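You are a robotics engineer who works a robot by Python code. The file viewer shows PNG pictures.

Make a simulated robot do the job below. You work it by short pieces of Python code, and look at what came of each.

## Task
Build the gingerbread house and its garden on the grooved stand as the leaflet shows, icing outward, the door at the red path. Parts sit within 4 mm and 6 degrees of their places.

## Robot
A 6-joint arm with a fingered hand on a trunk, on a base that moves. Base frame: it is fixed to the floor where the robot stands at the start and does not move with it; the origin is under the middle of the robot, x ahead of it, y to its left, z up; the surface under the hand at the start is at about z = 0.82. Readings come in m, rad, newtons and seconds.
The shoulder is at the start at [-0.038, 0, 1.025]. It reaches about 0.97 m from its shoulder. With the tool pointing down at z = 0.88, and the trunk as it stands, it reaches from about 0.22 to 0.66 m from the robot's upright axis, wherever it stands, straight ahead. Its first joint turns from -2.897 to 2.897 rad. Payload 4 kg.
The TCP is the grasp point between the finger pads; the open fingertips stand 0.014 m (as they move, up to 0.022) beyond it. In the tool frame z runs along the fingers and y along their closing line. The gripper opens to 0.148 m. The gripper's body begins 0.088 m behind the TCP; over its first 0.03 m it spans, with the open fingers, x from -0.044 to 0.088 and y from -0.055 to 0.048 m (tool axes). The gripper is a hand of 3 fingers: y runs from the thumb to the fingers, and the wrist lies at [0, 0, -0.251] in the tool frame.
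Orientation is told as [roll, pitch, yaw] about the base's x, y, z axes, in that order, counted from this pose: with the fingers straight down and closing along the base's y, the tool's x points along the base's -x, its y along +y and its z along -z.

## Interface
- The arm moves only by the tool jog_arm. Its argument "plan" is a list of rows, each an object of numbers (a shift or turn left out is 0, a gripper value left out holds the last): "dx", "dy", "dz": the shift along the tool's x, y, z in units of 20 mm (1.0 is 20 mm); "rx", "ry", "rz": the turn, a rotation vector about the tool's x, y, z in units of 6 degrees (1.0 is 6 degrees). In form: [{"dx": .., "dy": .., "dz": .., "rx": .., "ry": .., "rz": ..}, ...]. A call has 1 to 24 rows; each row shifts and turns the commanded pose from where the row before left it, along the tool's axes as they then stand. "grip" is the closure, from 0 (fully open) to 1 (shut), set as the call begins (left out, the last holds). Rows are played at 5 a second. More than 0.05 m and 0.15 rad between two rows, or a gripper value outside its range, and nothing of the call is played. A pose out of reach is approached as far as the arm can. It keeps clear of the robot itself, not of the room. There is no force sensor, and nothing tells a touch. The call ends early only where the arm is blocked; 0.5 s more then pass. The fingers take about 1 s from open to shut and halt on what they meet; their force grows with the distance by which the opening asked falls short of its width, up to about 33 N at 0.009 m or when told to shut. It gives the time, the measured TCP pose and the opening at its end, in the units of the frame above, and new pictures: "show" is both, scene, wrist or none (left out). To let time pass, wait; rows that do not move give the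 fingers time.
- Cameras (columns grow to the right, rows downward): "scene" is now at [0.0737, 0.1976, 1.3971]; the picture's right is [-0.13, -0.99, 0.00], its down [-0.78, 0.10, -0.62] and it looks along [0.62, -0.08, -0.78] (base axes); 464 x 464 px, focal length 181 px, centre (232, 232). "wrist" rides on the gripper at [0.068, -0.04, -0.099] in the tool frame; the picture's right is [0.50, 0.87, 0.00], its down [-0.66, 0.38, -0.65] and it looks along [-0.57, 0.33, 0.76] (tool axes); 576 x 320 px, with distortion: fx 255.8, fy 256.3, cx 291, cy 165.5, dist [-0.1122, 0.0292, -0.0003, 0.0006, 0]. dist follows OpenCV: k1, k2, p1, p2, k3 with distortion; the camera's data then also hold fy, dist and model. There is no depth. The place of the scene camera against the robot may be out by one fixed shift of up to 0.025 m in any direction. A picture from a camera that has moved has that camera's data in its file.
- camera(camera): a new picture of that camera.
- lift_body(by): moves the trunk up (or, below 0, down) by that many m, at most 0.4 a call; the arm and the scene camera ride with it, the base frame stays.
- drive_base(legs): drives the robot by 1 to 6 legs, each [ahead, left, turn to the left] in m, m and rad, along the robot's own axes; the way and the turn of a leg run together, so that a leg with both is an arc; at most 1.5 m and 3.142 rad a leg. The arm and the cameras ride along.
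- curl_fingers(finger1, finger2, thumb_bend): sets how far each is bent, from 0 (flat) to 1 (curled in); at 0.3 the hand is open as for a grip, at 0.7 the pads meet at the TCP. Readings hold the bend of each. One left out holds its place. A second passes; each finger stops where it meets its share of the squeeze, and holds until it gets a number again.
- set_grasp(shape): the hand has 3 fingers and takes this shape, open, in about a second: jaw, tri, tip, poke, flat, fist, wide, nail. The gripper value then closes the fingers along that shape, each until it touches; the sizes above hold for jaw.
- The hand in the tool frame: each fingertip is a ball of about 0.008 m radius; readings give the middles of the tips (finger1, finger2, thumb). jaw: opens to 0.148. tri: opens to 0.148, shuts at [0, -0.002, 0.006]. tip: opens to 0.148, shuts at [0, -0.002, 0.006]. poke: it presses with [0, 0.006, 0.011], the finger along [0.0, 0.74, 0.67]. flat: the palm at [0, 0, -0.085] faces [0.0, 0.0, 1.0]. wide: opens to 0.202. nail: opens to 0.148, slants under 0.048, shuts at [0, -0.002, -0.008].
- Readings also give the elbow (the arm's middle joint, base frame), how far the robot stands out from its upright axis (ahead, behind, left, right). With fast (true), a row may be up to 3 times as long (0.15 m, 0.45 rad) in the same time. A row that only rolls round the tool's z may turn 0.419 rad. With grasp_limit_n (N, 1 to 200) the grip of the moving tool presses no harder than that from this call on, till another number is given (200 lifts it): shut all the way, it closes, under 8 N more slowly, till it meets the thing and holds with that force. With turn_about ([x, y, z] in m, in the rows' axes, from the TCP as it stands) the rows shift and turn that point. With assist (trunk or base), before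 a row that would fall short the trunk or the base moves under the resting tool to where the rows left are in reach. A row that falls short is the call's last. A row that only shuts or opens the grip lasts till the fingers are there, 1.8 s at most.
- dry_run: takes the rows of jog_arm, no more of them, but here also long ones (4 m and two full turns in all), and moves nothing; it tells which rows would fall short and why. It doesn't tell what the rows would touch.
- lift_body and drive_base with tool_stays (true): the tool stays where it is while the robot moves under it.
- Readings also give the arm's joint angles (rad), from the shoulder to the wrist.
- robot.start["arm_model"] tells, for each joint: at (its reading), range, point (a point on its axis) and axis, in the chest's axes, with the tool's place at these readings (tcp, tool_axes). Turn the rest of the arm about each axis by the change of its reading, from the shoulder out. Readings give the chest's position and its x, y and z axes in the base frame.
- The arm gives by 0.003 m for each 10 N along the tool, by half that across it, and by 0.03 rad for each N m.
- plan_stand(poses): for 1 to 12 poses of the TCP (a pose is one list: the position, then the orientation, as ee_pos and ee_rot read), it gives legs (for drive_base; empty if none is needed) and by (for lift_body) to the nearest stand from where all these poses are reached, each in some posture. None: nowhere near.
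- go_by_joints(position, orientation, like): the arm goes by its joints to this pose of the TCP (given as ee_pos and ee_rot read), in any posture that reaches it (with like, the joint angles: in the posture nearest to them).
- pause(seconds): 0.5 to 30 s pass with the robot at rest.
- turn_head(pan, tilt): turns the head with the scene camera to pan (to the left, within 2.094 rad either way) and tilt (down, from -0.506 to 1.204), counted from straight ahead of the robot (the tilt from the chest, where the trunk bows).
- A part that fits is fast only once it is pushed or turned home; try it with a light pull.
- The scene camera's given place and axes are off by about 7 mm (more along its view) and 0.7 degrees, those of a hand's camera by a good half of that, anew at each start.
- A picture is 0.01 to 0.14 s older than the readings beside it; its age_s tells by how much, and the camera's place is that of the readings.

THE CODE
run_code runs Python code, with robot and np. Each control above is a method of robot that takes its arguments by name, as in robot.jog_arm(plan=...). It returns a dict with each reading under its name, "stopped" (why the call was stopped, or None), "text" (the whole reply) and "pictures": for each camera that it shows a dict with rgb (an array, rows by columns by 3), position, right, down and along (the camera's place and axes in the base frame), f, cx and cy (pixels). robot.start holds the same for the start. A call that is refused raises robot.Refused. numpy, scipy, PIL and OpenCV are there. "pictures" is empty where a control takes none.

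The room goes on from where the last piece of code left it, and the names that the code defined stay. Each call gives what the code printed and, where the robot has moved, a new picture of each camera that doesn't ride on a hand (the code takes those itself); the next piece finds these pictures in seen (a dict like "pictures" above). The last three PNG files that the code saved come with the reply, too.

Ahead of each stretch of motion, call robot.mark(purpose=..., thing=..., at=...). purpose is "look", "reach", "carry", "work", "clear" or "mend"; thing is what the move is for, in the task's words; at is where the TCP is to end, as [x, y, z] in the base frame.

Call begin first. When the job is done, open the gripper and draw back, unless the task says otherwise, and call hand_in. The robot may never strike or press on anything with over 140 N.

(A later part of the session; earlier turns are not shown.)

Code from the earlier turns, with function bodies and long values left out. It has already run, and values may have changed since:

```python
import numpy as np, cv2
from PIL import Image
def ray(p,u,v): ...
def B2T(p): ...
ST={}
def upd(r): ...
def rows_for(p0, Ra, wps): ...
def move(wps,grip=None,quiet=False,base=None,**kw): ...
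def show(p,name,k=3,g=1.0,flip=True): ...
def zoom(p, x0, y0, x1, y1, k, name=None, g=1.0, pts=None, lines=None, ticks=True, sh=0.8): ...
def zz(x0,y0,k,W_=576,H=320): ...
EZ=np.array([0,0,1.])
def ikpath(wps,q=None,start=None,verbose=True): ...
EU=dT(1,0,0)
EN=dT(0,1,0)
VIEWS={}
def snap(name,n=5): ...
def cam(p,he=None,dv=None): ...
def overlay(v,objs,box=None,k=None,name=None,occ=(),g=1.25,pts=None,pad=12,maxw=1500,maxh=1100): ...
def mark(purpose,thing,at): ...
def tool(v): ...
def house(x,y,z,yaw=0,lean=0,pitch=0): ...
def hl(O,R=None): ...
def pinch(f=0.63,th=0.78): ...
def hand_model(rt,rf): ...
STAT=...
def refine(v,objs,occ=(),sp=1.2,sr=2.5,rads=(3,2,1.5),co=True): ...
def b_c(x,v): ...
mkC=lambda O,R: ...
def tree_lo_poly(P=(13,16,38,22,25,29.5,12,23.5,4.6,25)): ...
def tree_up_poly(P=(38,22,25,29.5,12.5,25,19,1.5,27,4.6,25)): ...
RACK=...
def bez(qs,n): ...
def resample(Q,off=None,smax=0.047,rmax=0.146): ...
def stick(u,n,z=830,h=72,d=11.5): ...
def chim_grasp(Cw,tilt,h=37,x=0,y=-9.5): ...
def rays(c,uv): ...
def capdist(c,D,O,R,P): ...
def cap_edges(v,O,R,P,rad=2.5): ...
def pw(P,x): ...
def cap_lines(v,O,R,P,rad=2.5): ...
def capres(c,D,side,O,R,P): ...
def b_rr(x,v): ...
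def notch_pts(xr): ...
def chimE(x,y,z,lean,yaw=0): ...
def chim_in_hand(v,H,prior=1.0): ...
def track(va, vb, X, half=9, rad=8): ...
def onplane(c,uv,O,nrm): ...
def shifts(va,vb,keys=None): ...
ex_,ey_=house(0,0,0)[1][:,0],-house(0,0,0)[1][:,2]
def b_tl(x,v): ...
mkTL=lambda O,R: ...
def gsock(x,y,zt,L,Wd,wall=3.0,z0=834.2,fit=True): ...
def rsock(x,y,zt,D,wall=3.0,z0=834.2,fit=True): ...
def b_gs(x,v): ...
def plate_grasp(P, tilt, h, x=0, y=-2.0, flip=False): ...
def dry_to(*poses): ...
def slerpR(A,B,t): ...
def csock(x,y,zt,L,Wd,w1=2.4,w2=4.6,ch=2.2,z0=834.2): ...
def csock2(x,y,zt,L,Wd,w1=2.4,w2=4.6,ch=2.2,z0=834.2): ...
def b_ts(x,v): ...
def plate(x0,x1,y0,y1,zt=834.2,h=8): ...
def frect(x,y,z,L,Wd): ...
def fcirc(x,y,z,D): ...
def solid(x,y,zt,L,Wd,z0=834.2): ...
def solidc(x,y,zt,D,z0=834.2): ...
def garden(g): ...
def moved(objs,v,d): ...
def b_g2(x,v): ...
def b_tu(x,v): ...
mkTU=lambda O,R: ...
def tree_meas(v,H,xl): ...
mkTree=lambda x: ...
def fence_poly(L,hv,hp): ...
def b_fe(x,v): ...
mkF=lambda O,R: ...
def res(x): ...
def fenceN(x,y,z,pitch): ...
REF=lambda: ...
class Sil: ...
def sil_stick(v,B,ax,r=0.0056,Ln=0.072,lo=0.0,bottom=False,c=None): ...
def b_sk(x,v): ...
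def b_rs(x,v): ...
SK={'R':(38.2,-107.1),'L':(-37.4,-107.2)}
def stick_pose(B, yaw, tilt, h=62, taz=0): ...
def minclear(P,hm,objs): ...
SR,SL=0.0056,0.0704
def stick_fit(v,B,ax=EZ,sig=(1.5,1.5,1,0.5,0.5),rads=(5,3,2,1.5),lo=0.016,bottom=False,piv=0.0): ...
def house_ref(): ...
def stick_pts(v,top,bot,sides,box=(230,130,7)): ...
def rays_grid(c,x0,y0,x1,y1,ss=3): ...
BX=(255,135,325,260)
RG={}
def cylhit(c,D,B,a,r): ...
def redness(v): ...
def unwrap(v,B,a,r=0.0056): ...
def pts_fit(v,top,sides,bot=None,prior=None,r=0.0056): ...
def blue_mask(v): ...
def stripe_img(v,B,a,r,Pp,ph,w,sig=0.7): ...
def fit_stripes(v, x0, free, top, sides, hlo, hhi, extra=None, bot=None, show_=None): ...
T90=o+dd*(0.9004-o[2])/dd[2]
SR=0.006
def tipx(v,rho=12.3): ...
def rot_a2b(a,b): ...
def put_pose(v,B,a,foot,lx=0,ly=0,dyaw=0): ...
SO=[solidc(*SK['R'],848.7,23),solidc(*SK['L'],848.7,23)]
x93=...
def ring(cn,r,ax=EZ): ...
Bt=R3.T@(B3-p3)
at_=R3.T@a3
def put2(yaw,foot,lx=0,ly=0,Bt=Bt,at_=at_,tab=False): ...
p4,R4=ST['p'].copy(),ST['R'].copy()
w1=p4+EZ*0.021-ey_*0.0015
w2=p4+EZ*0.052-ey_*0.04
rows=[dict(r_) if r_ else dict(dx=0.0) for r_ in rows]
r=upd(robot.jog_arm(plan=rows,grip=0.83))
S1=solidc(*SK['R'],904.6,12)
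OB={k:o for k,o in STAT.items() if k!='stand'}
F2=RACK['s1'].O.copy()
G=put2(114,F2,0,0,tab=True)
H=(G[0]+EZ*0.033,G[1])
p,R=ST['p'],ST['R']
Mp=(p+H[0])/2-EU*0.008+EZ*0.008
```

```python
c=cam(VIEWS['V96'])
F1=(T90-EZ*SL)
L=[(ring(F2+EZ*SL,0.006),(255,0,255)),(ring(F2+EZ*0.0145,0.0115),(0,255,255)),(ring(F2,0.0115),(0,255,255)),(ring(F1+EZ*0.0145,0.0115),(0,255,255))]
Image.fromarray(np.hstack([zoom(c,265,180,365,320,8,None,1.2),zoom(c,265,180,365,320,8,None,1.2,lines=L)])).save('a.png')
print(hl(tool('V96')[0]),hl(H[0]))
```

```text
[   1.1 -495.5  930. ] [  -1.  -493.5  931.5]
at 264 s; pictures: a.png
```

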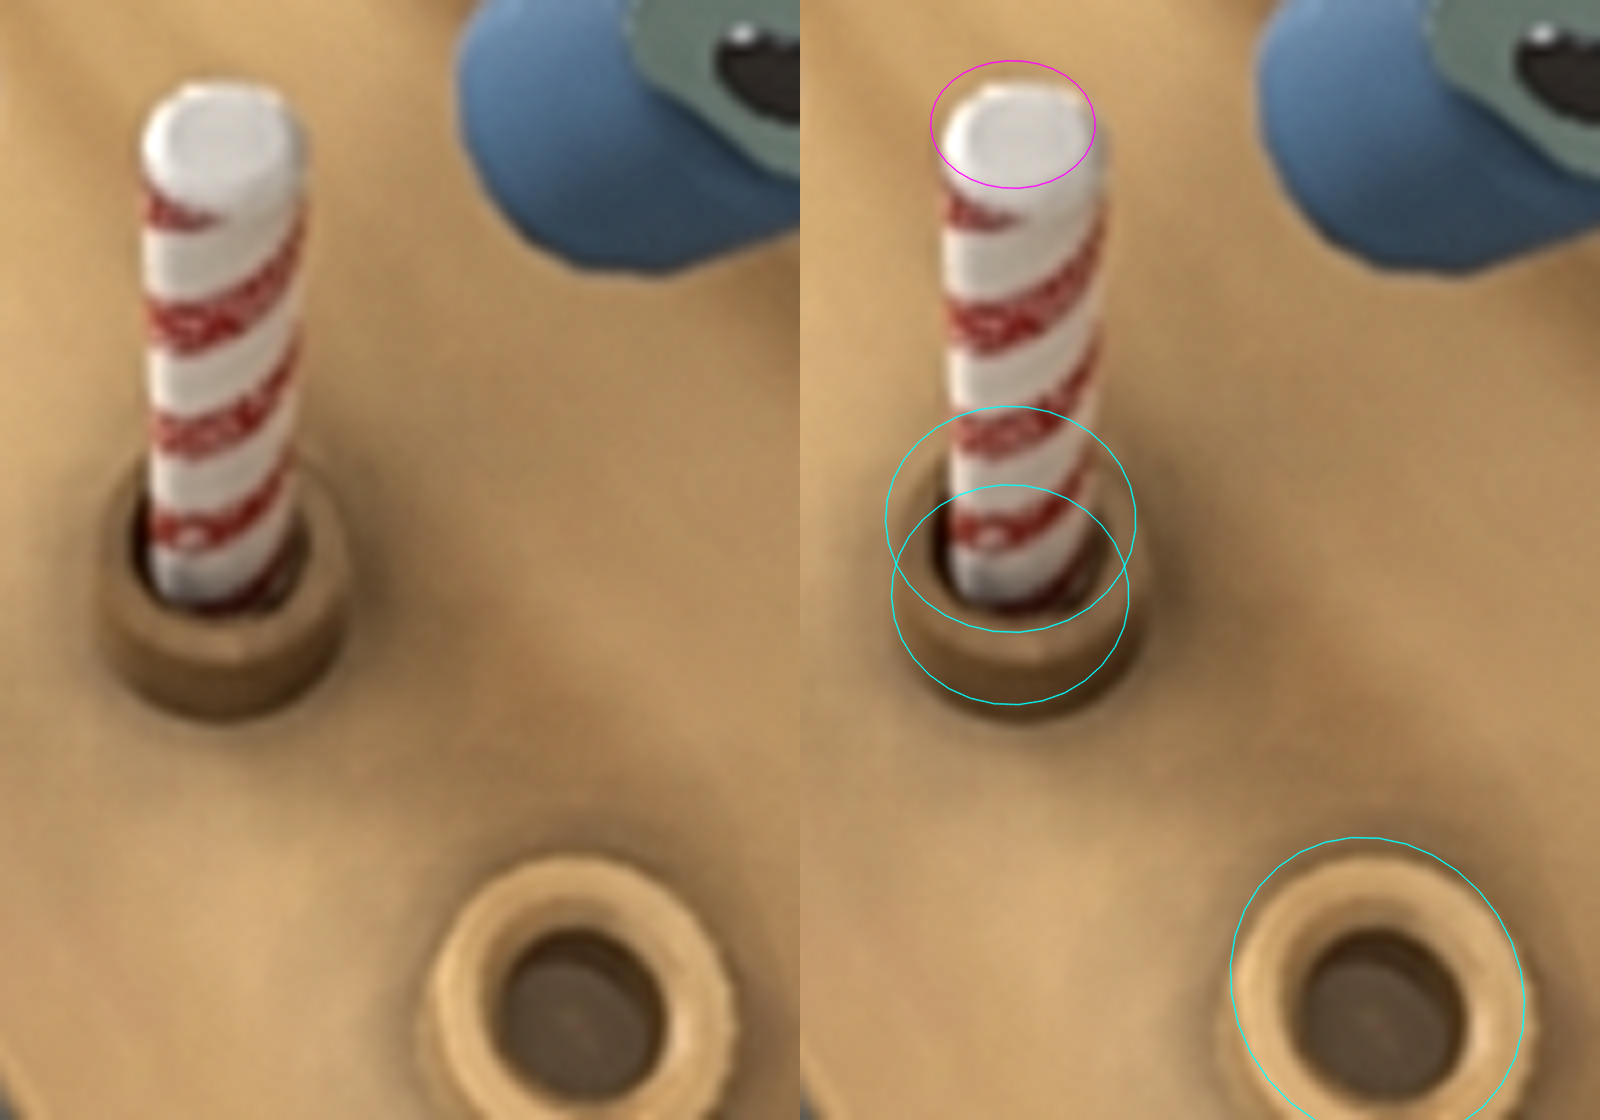

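```python
f8=zz(265,180,8); c=cam(VIEWS['V96'])
o,dd=ray(c,*f8(225,136)); T96=o+dd*(0.9004-o[2])/dd[2]
o,dd=ray(c,*f8(222,548)); S96=o+dd*(0.8445-o[2])/dd[2]
print(hl(T96),hl(S96),hl(F2))
Fv=T96-EZ*SL
G=put2(114,Fv,0,0,tab=True)
print('tips centre vs axis',hl(G[0]+G[1]@np.array([0,0,0.0065]))-hl(Fv))
mark('reach','candy stick',G[0])
move([(G[0]+EZ*0.012,G[1],0.012),(G[0],G[1],0.006)],base=tool('V96'),grip=0.83)
snap('V97')
Image.fromarray(np.hstack([zoom(VIEWS[v],245,125,335,270,7,None,1.2) for v in('V90','V97','V94')])).save('a.png'); print(ST['fingertips'])
```

```text
[-8.000e-01 -4.928e+02  9.004e+02] [   1.  -494.   844.5] [  -2.4 -492.8  830. ]
tips centre vs axis [ 0.6 -0.3 62.1]
rows 4 t 265.2 stopped None T [0.3845 0.0426 0.899 ] err mm [0.3 1.8 0.5] rot [0.086, -0.102, 1.69] w 0.0238
[[0.0184, 0.0109, 0.006], [-0.0184, 0.0101, 0.0063], [-0.0002, -0.0212, 0.0057]]
at 265 s; pictures: scene, a.png
```

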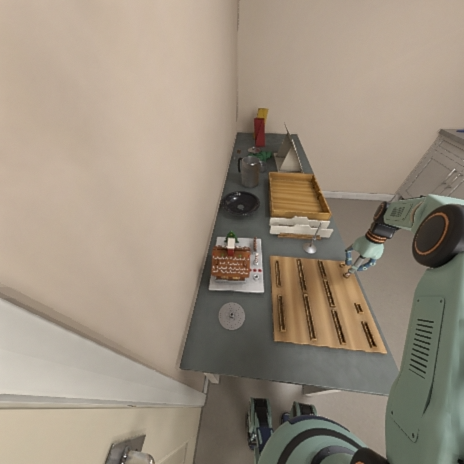

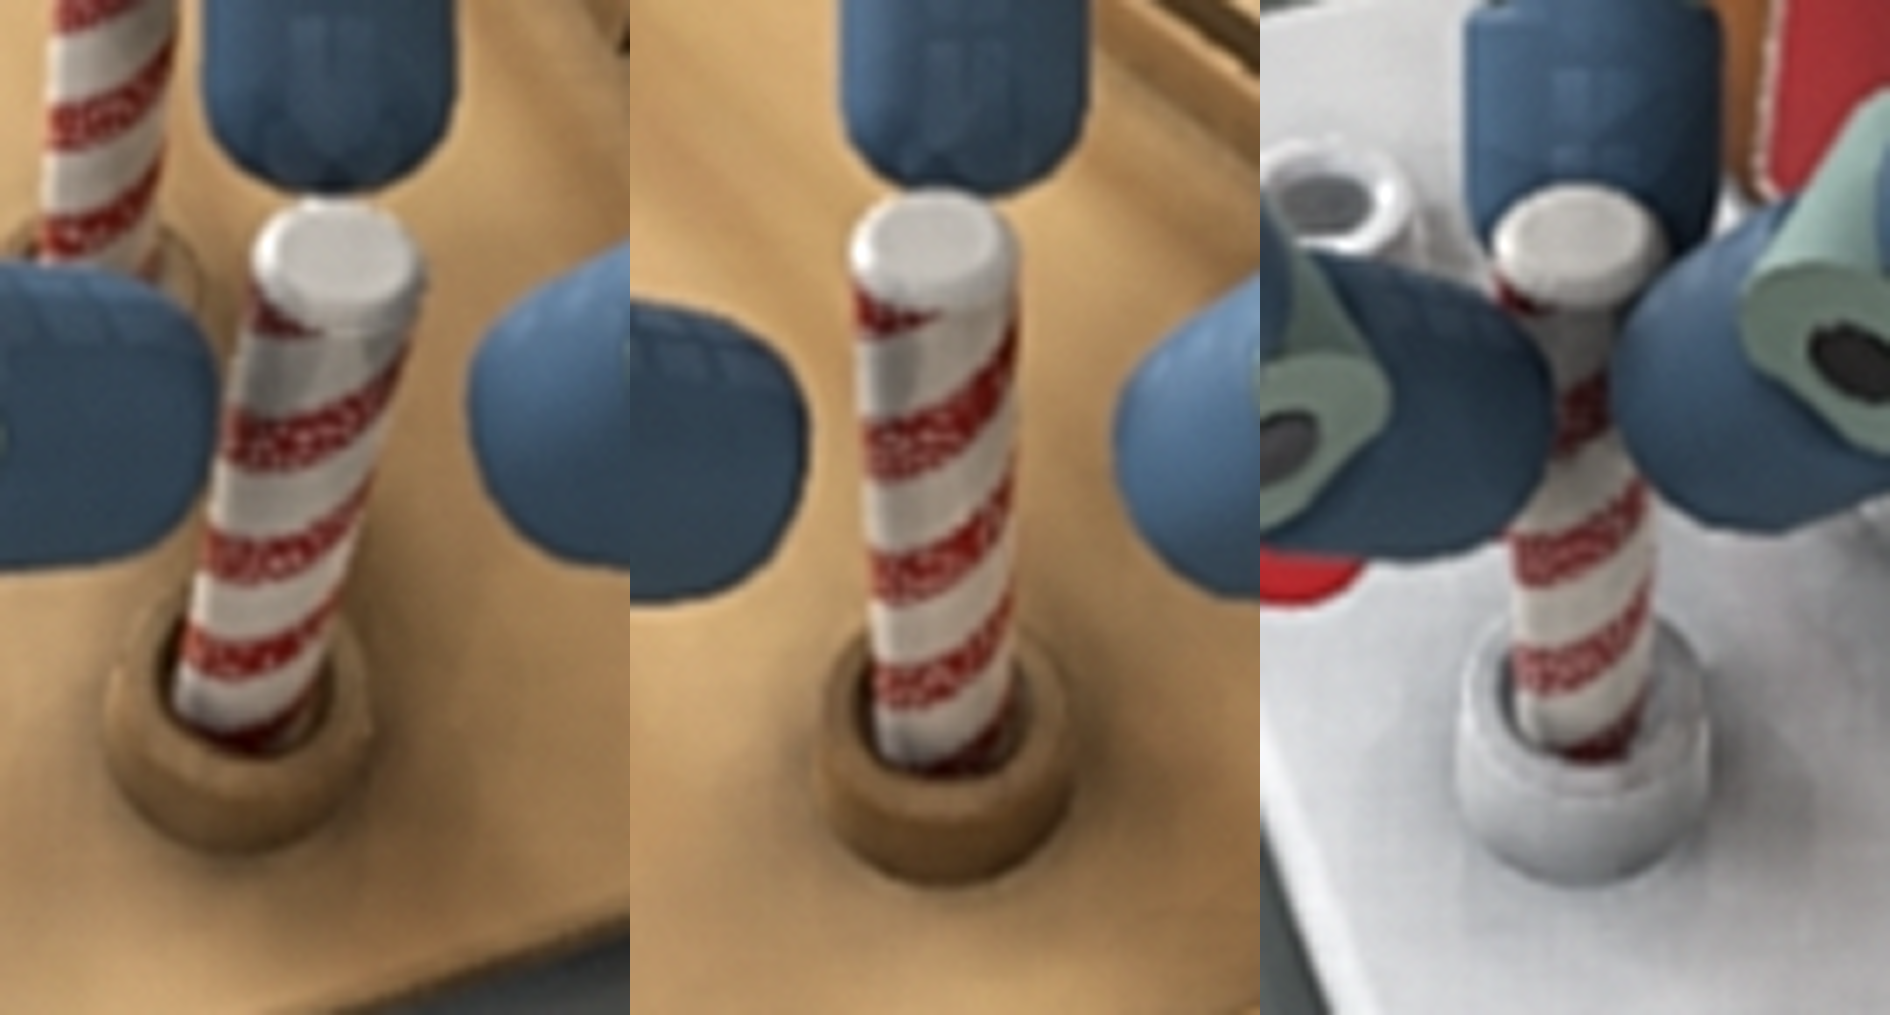

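```python
pinch(0.69,0.69)
snap('V98')
Image.fromarray(np.hstack([zoom(VIEWS[v],255,135,325,260,9,None,1.2) for v in('V97','V98','V94')])).save('a.png')
```

```text
pinch: w 0.0049 [0.67, 0.68, 0.68] [[0.0111, 0.0043, 0.0072], [-0.0107, 0.0056, 0.0066], [-0.0004, -0.0118, 0.0058]] None
at 266 s; pictures: scene, a.png
```

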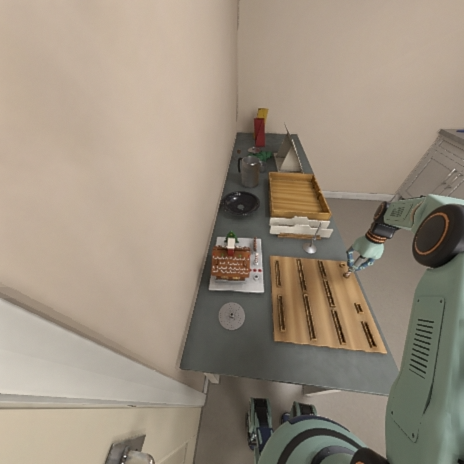

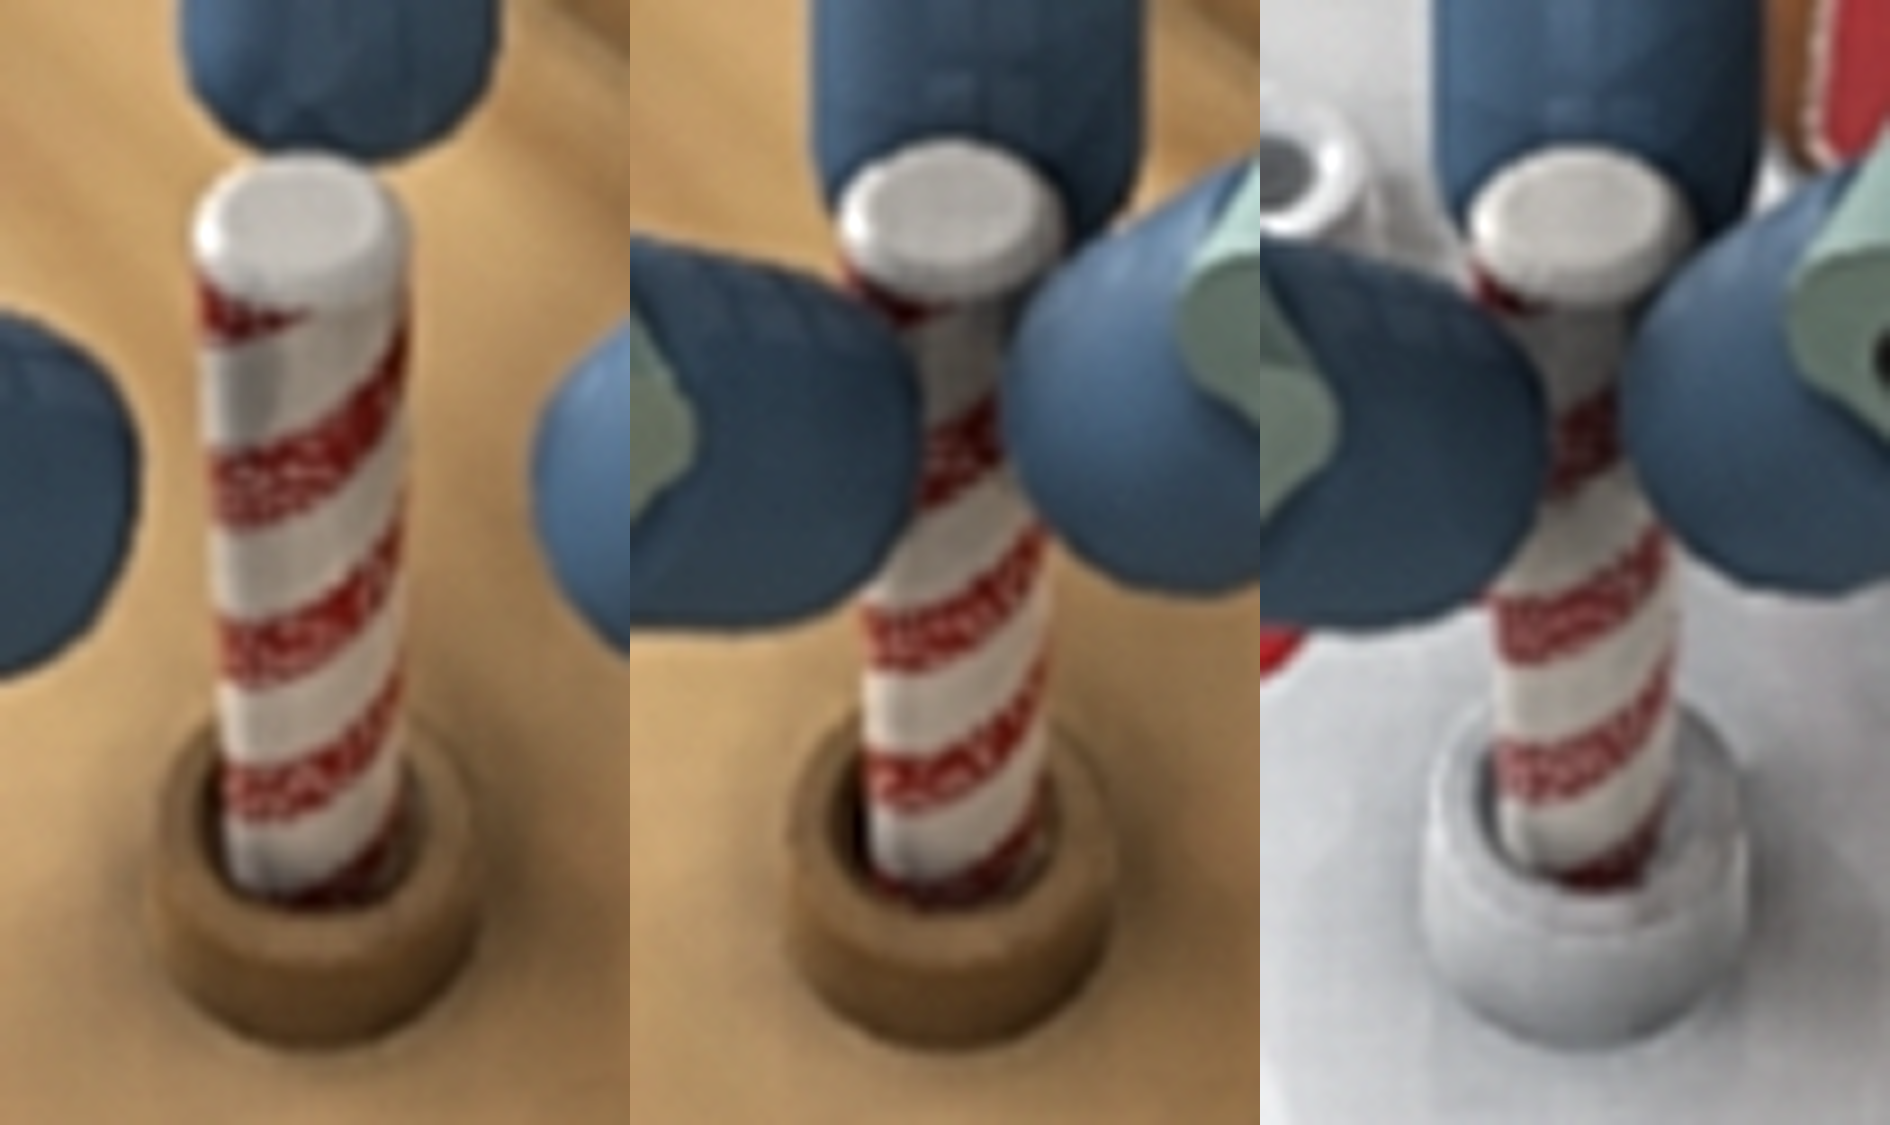

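```python
p,R=ST['p'].copy(),ST['R'].copy()
Hh=put2(113.5,(*SK['L'],855.0),-0.5,-1.5); Pre=put2(113.5,(SK['L'][0],-142,868.0),-0.5,-1.5); Fin=put2(113.5,(*SK['L'],834.6),-0.5,-1.5)
w1=(p+EZ*0.024,R); w2=(p+EZ*0.05+EN*0.035-EU*0.004,R)
wps=[(w1[0],w1[1],0.008),(w2[0],w2[1],0.025),(Pre[0],Pre[1],0.042),(Hh[0],Hh[1],0.014)]
ikpath([w[:2] for w in wps])
hm=hand_model(11.5,12.5); prev=(p,R); worst=[]
for w in wps:
    cl=[minclear((prev[0]+(w[0]-prev[0])*t,slerpR(prev[1],w[1],t)),hm,OB) for t in np.linspace(0,1,9)]; worst.append(min(cl)); prev=w[:2]
print(worst)
if min(worst)[0]>8:
    mark('carry','candy stick',Fin[0])
    move(wps)
    snap('V99'); refine('V99',house_ref(),sp=1.5)
    Image.fromarray(np.hstack([zoom(VIEWS[v],255,135,325,260,9,None,1.2) for v in('V99','V93')])).save('a.png')
    overlay('V99',house_ref()+SO,box=(200,20,560,320),k=4,name='b.png'); print(ST['fingertips'],ST['joint angles'])
```

```text
[0.384 0.042 0.923] q [0.41 0.77 1.25 0.06 1.13 2.28] err 0.0000 margin 0.72
[0.38  0.077 0.949] q [0.36 0.69 1.33 0.07 1.13 2.33] err 0.0000 margin 0.67
[0.339 0.389 0.936] q [-0.18  0.53  1.67  0.11  0.9   2.83] err 0.0000 margin 0.17
[0.338 0.424 0.923] q [-0.24  0.57  1.65  0.11  0.88  2.89] err 0.0000 margin 0.11
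[(np.float64(53.2), 'thumb', 'table'), (np.float64(77.2), 'thumb', 'table'), (np.float64(45.1), 'thumb', 'rr'), (np.float64(9.8), 'thumb', 'rr')]
rows 16 t 270.0 stopped None T [0.3365 0.4237 0.9251] err mm [-1.3  0.5  1.6] rot [0.062, -0.137, 1.692] w 0.0044
{'V99': 633} rms 0.37
x=0.18(0.10) y=0.36(0.18) z=-1.57(0.11) rx=1.45(1.34) ry=-4.42(1.26) rz=3.16(1.27)
b.png box (200, 20, 560, 320) k 4
[[0.0097, 0.0069, 0.0063], [-0.0107, 0.006, 0.0076], [0.0007, -0.01, 0.0057]] [-0.244, 0.569, 0.0, 1.651, 0.117, 0.88, 2.887]
at 270 s; pictures: scene, a.png, b.png
```

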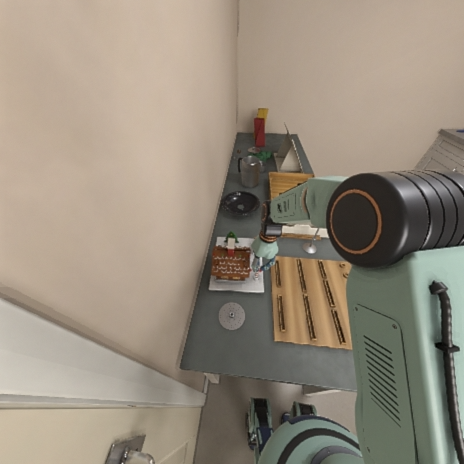

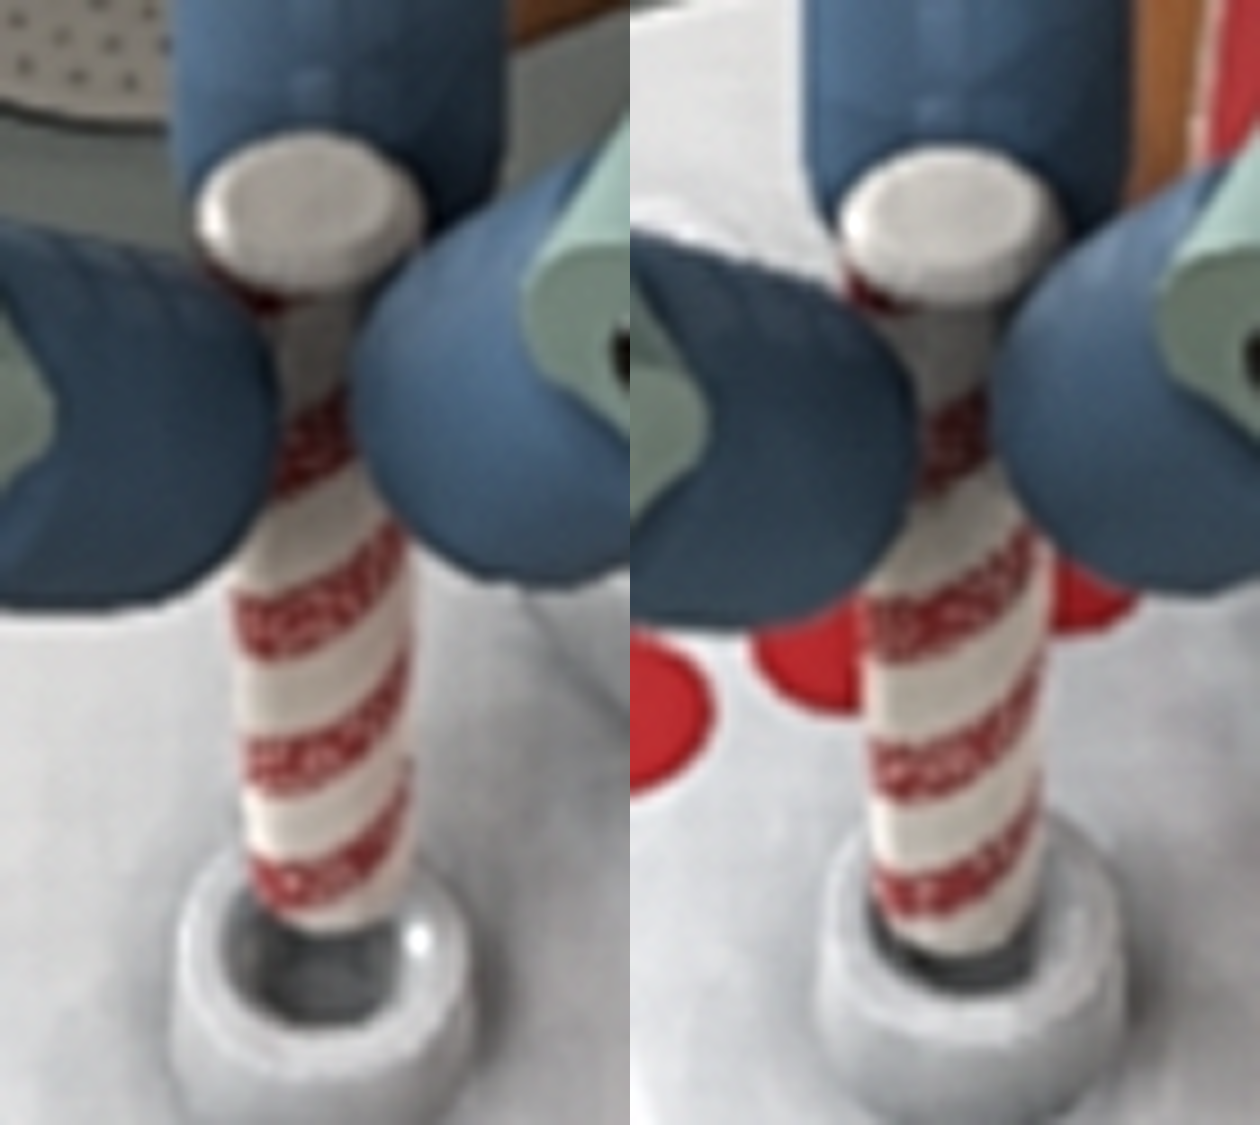

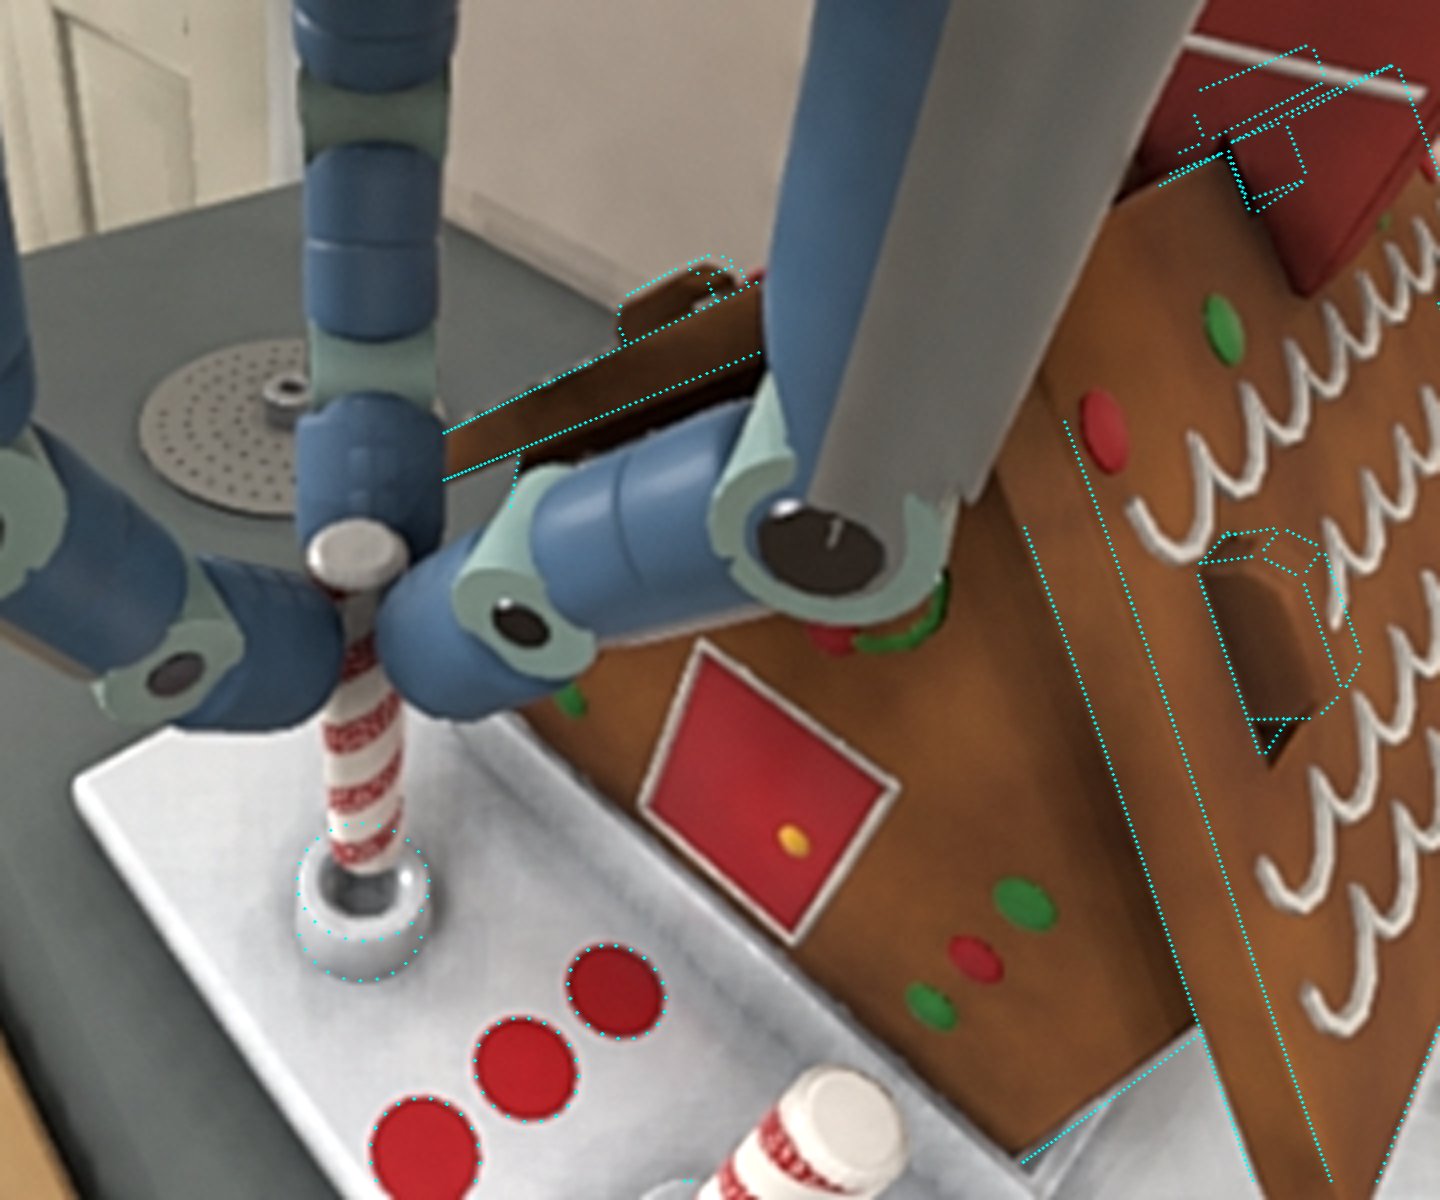

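```python
RG['V99']=rays_grid(cam(VIEWS['V99']),*BX)
p9,R9=tool('V99'); Bp=p9+R9@Bt; ap=R9@at_
x0=x93.copy(); x0[:3]=(Bp+ap*SL)*1000; x0[3:5]=np.degrees([ap@ex_,ap@ey_]); print('pred',hl(Bp),x0[3:5])
x99,B9,a9=fit_stripes('V99',x0,[0,1,2,3,4,7,9,10],(312,197),[(231,620),(241,770),(247,870),(417,580),(414,700),(412,830)],0.004,0.064,extra=tipx('V99'))
print('in tool',R9.T@(B9-p9)*1000,R9.T@a9, 'top',R9.T@(B9+a9*SL-p9)*1000)
c=cam(VIEWS['V99'])
L=[(ring(house(*SK['L'],848.7)[0],0.0115),(0,255,255)),(ring(house(*SK['L'],846.5)[0],0.0066),(0,255,0)),(ring(B9,SR,a9),(255,0,255)),(ring(house(*SK['L'],834.2)[0],0.0115),(0,255,255))]
Image.fromarray(np.hstack([zoom(c,266,215,316,270,16,None,1.2),zoom(c,266,215,316,270,16,None,1.2,lines=L)])).save('a.png')
```

```text
pred [ -38.1 -106.5  853.4] [-0.75682824 -2.02628198]
V99 top [ -39.3 -109.5  924.7] foot [ -38.9 -105.5  854.4] x [-0.326 -3.294  6.    15.617  0.348  0.383  0.047  0.291] sd [0.3  0.43 0.51 0.21 0.25 0.02 0.01 0.01] cost 22.8 n 816 tail [-0.2  0.   0.2  0.5  0.9  0.5  0.4  0.8  0.4  0.3 -0.7]
in tool [ 4.91869005 -4.1558761  67.22703444] [-0.08589468  0.08357808 -0.99279243] top [-1.12829509  1.72802102 -2.66555262]
at 270 s; pictures: a.png
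```

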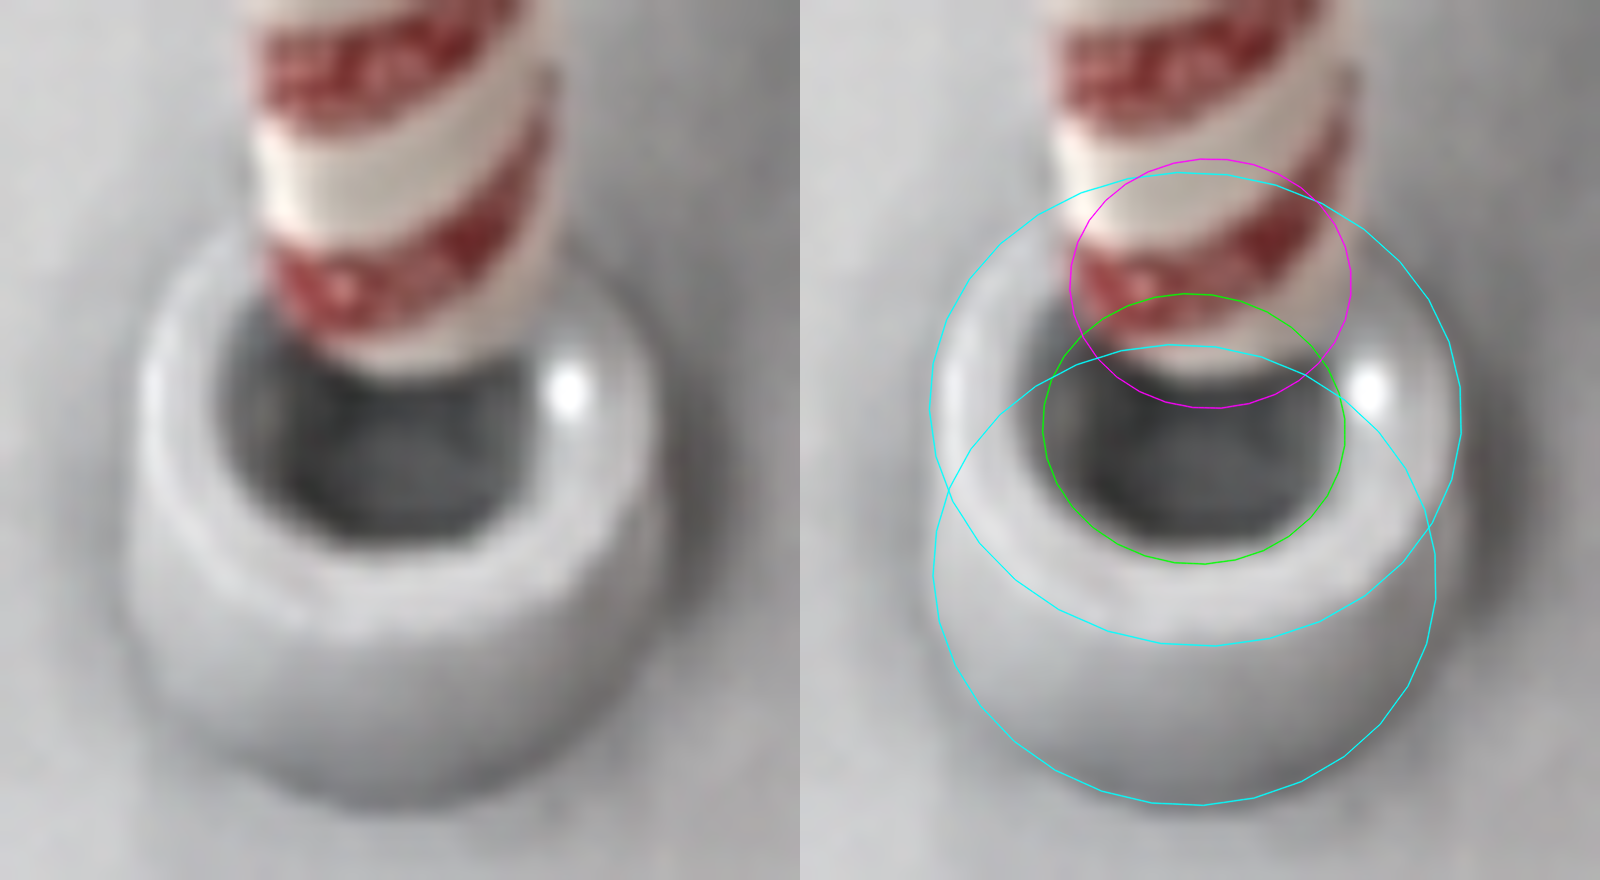

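```python
P1=put_pose('V99',B9,a9,(-37.5,-107.3,851.0),-0.3,-1.8,0)
Pf=put_pose('V99',B9,a9,(-37.5,-107.3,834.3),-0.3,-1.8,0)
cl=[minclear(P1,hand_model(11.5,12.5),OB),minclear(Pf,hand_model(20,20),OB)]; print(cl); ikpath([P1,Pf])
if min(cl)[0]>5:
    mark('carry','candy stick',Pf[0])
    move([(P1[0],P1[1],0.002),(Pf[0],Pf[1],0.0035)],base=tool('V99'))
    snap('V100'); refine('V100',house_ref(),sp=1.5)
    Image.fromarray(np.hstack([zoom(VIEWS[v],255,135,325,260,9,None,1.2) for v in('V99','V100','V94')])).save('a.png')
    overlay('V100',house_ref()+SO,box=(200,20,560,320),k=4,name='b.png')
    print(ST['fingertips'],hl(tool('V100')[0]),hl(Pf[0]))
```

```text
[(np.float64(8.8), 'thumb', 'rr'), (np.float64(7.4), 'thumb', 'rr')]
[0.338 0.424 0.918] q [-0.25  0.58  1.65  0.09  0.87  2.91] err 0.0000 margin 0.09
[0.338 0.424 0.902] q [-0.25  0.61  1.65  0.09  0.84  2.91] err 0.0000 margin 0.10
rows 7 t 271.6 stopped None T [0.3383 0.4232 0.9037] err mm [-0.2 -0.4  1.9] rot [0.067, -0.111, 1.69] w 0.0044
{'V100': 629} rms 0.39
x=-0.44(0.07) y=-0.51(0.13) z=-1.74(0.09) rx=6.19(1.59) ry=-3.76(1.29) rz=-0.16(1.57)
b.png box (200, 20, 560, 320) k 4
[[0.0097, 0.0069, 0.0063], [-0.0107, 0.006, 0.0076], [0.0007, -0.01, 0.0057]] [ -35.7 -110.5  902.6] [ -36.1 -109.7  901.8]
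at 272 s; pictures: scene, a.png, b.png
```

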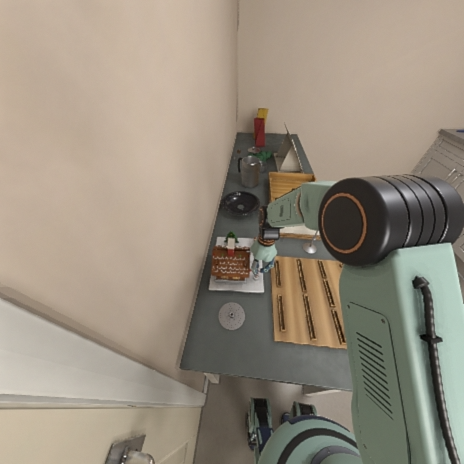

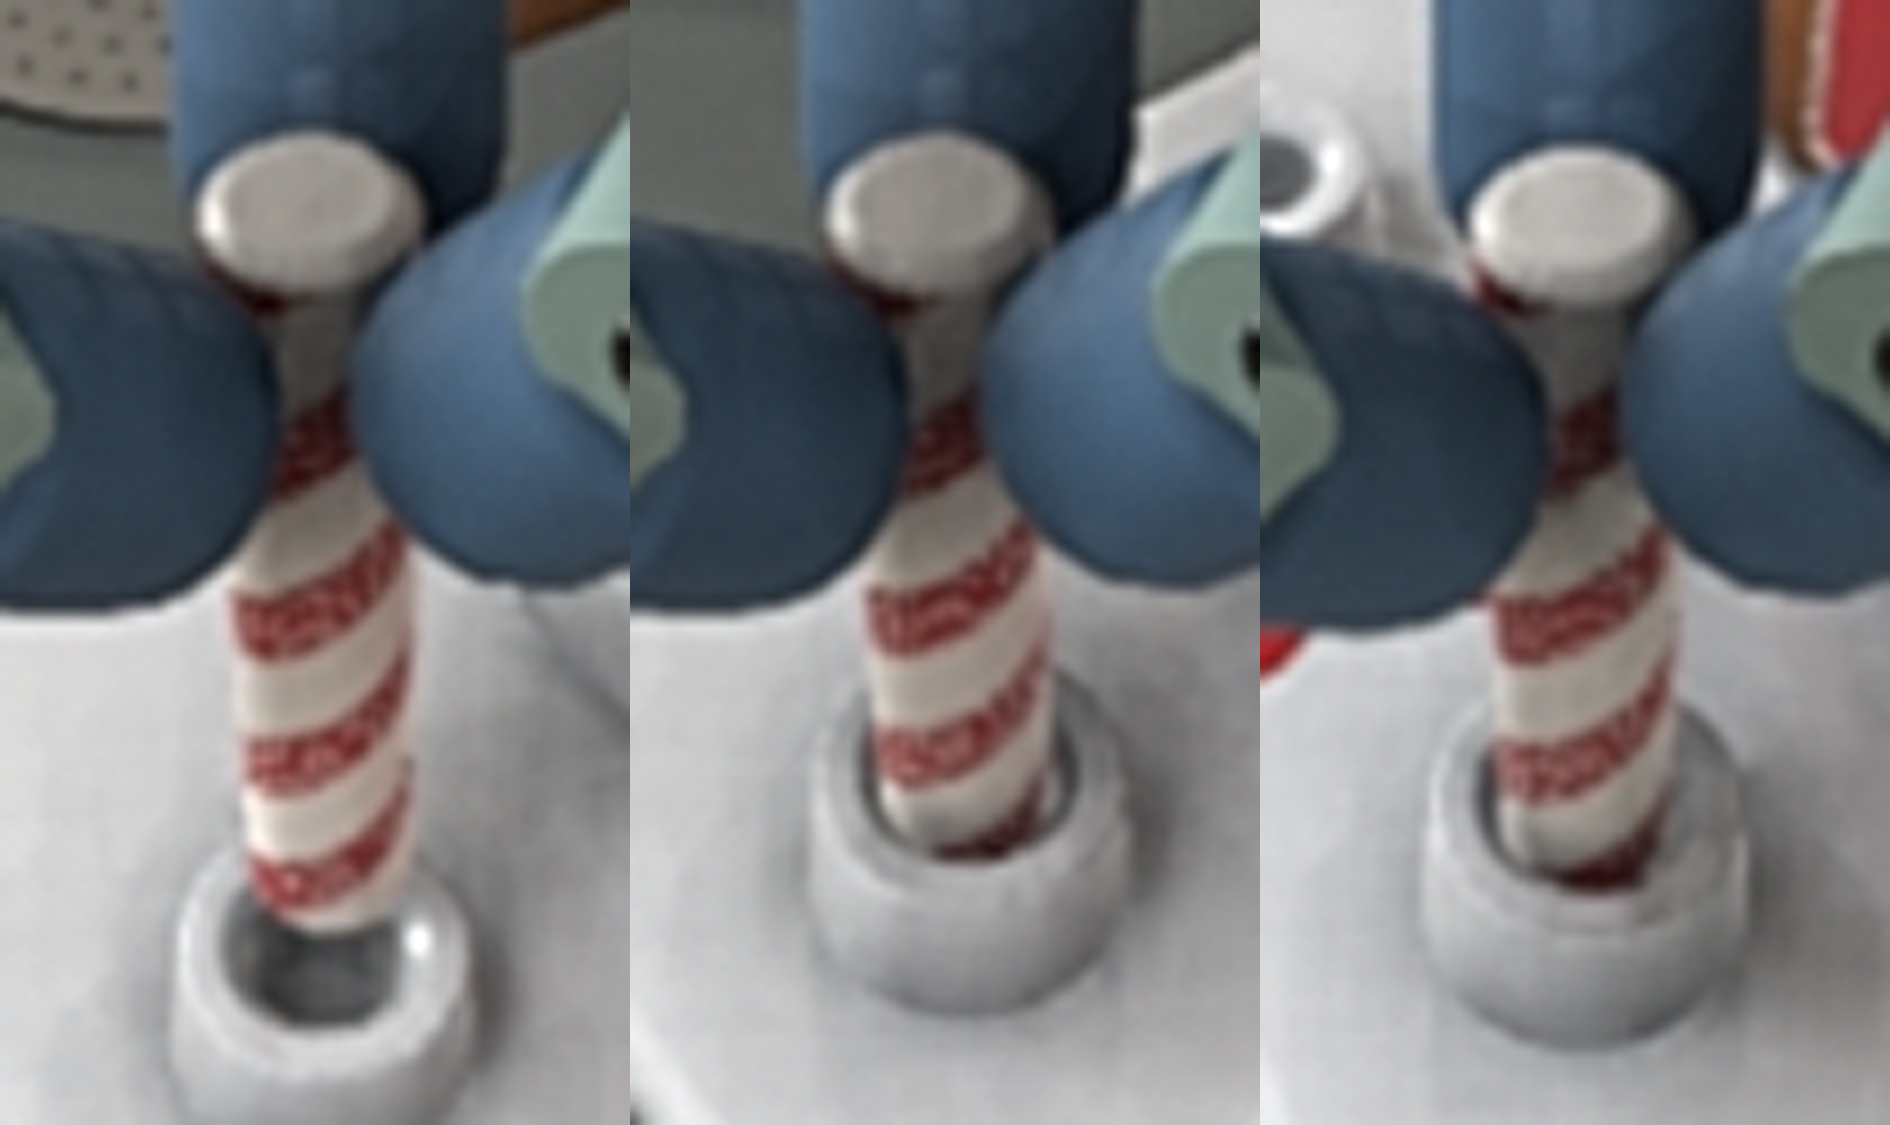

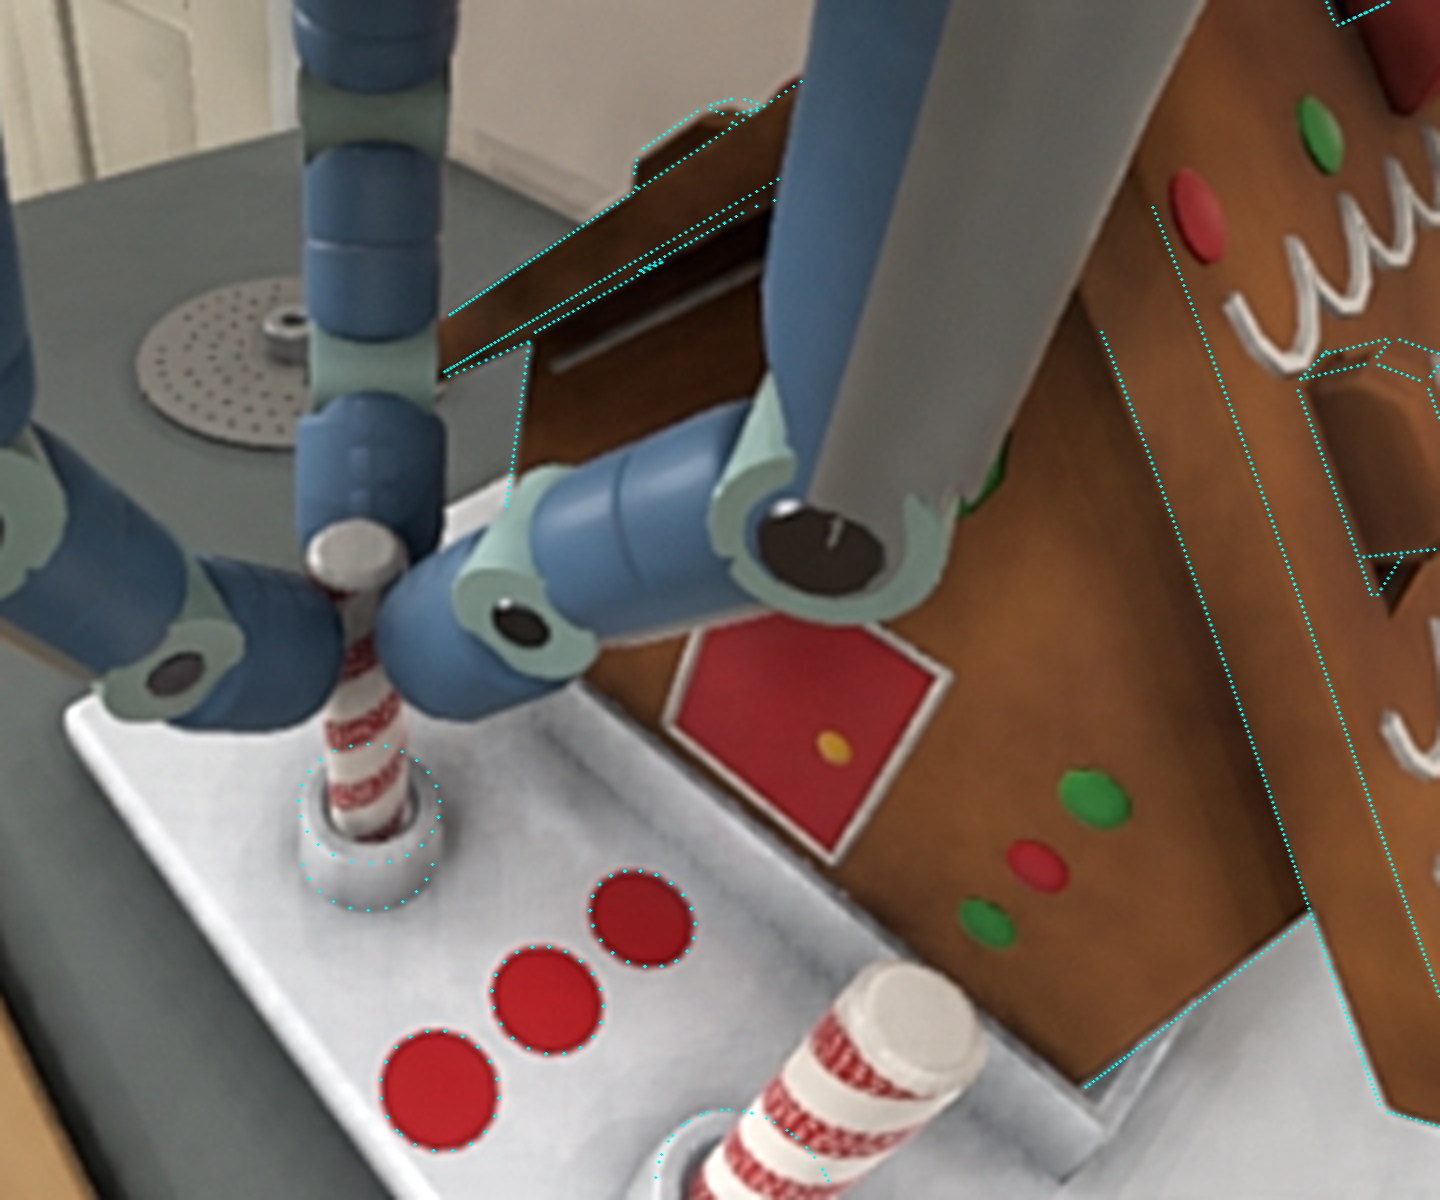

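```python
p4,R4=ST['p'].copy(),ST['R'].copy(); pv,Rv=tool('V100')
w1=p4+EZ*0.022-ey_*0.0015; w2=p4+EZ*0.058-ey_*0.04+ex_*0.008
cl=[minclear((pv+(w-p4),Rv),hand_model(21,21),OB) for w in(p4,(p4+w1)/2,w1,(w1+w2)/2,w2)]; print(cl)
if min(cl)[0]>4:
    mark('clear','candy stick',w2)
    rows=[dict(dx=0.0) for _ in range(3)]+rows_for(p4,R4,[(w1,R4,0.0075),(w2,R4,0.027)])
    r=upd(robot.jog_arm(plan=rows,grip=0.83)); print(r['stopped'],r['t'],B2T(ST['p']),ST['fingertips'])
    snap('V101'); show(VIEWS['V101'],'a.png',k=3)
```

```text
[(np.float64(8.0), 'thumb', 'rr'), (np.float64(8.4), 'thumb', 'rr'), (np.float64(9.6), 'thumb', 'rr'), (np.float64(31.8), 'thumb', 'rr'), (np.float64(54.1), 'thumb', 'rr')]
None 273.6 [0.34674946 0.38317575 0.9628    ] [[0.0182, 0.0113, 0.0058], [-0.018, 0.0099, 0.0057], [0.0, -0.0196, 0.0055]]
at 274 s; pictures: scene, a.png
```

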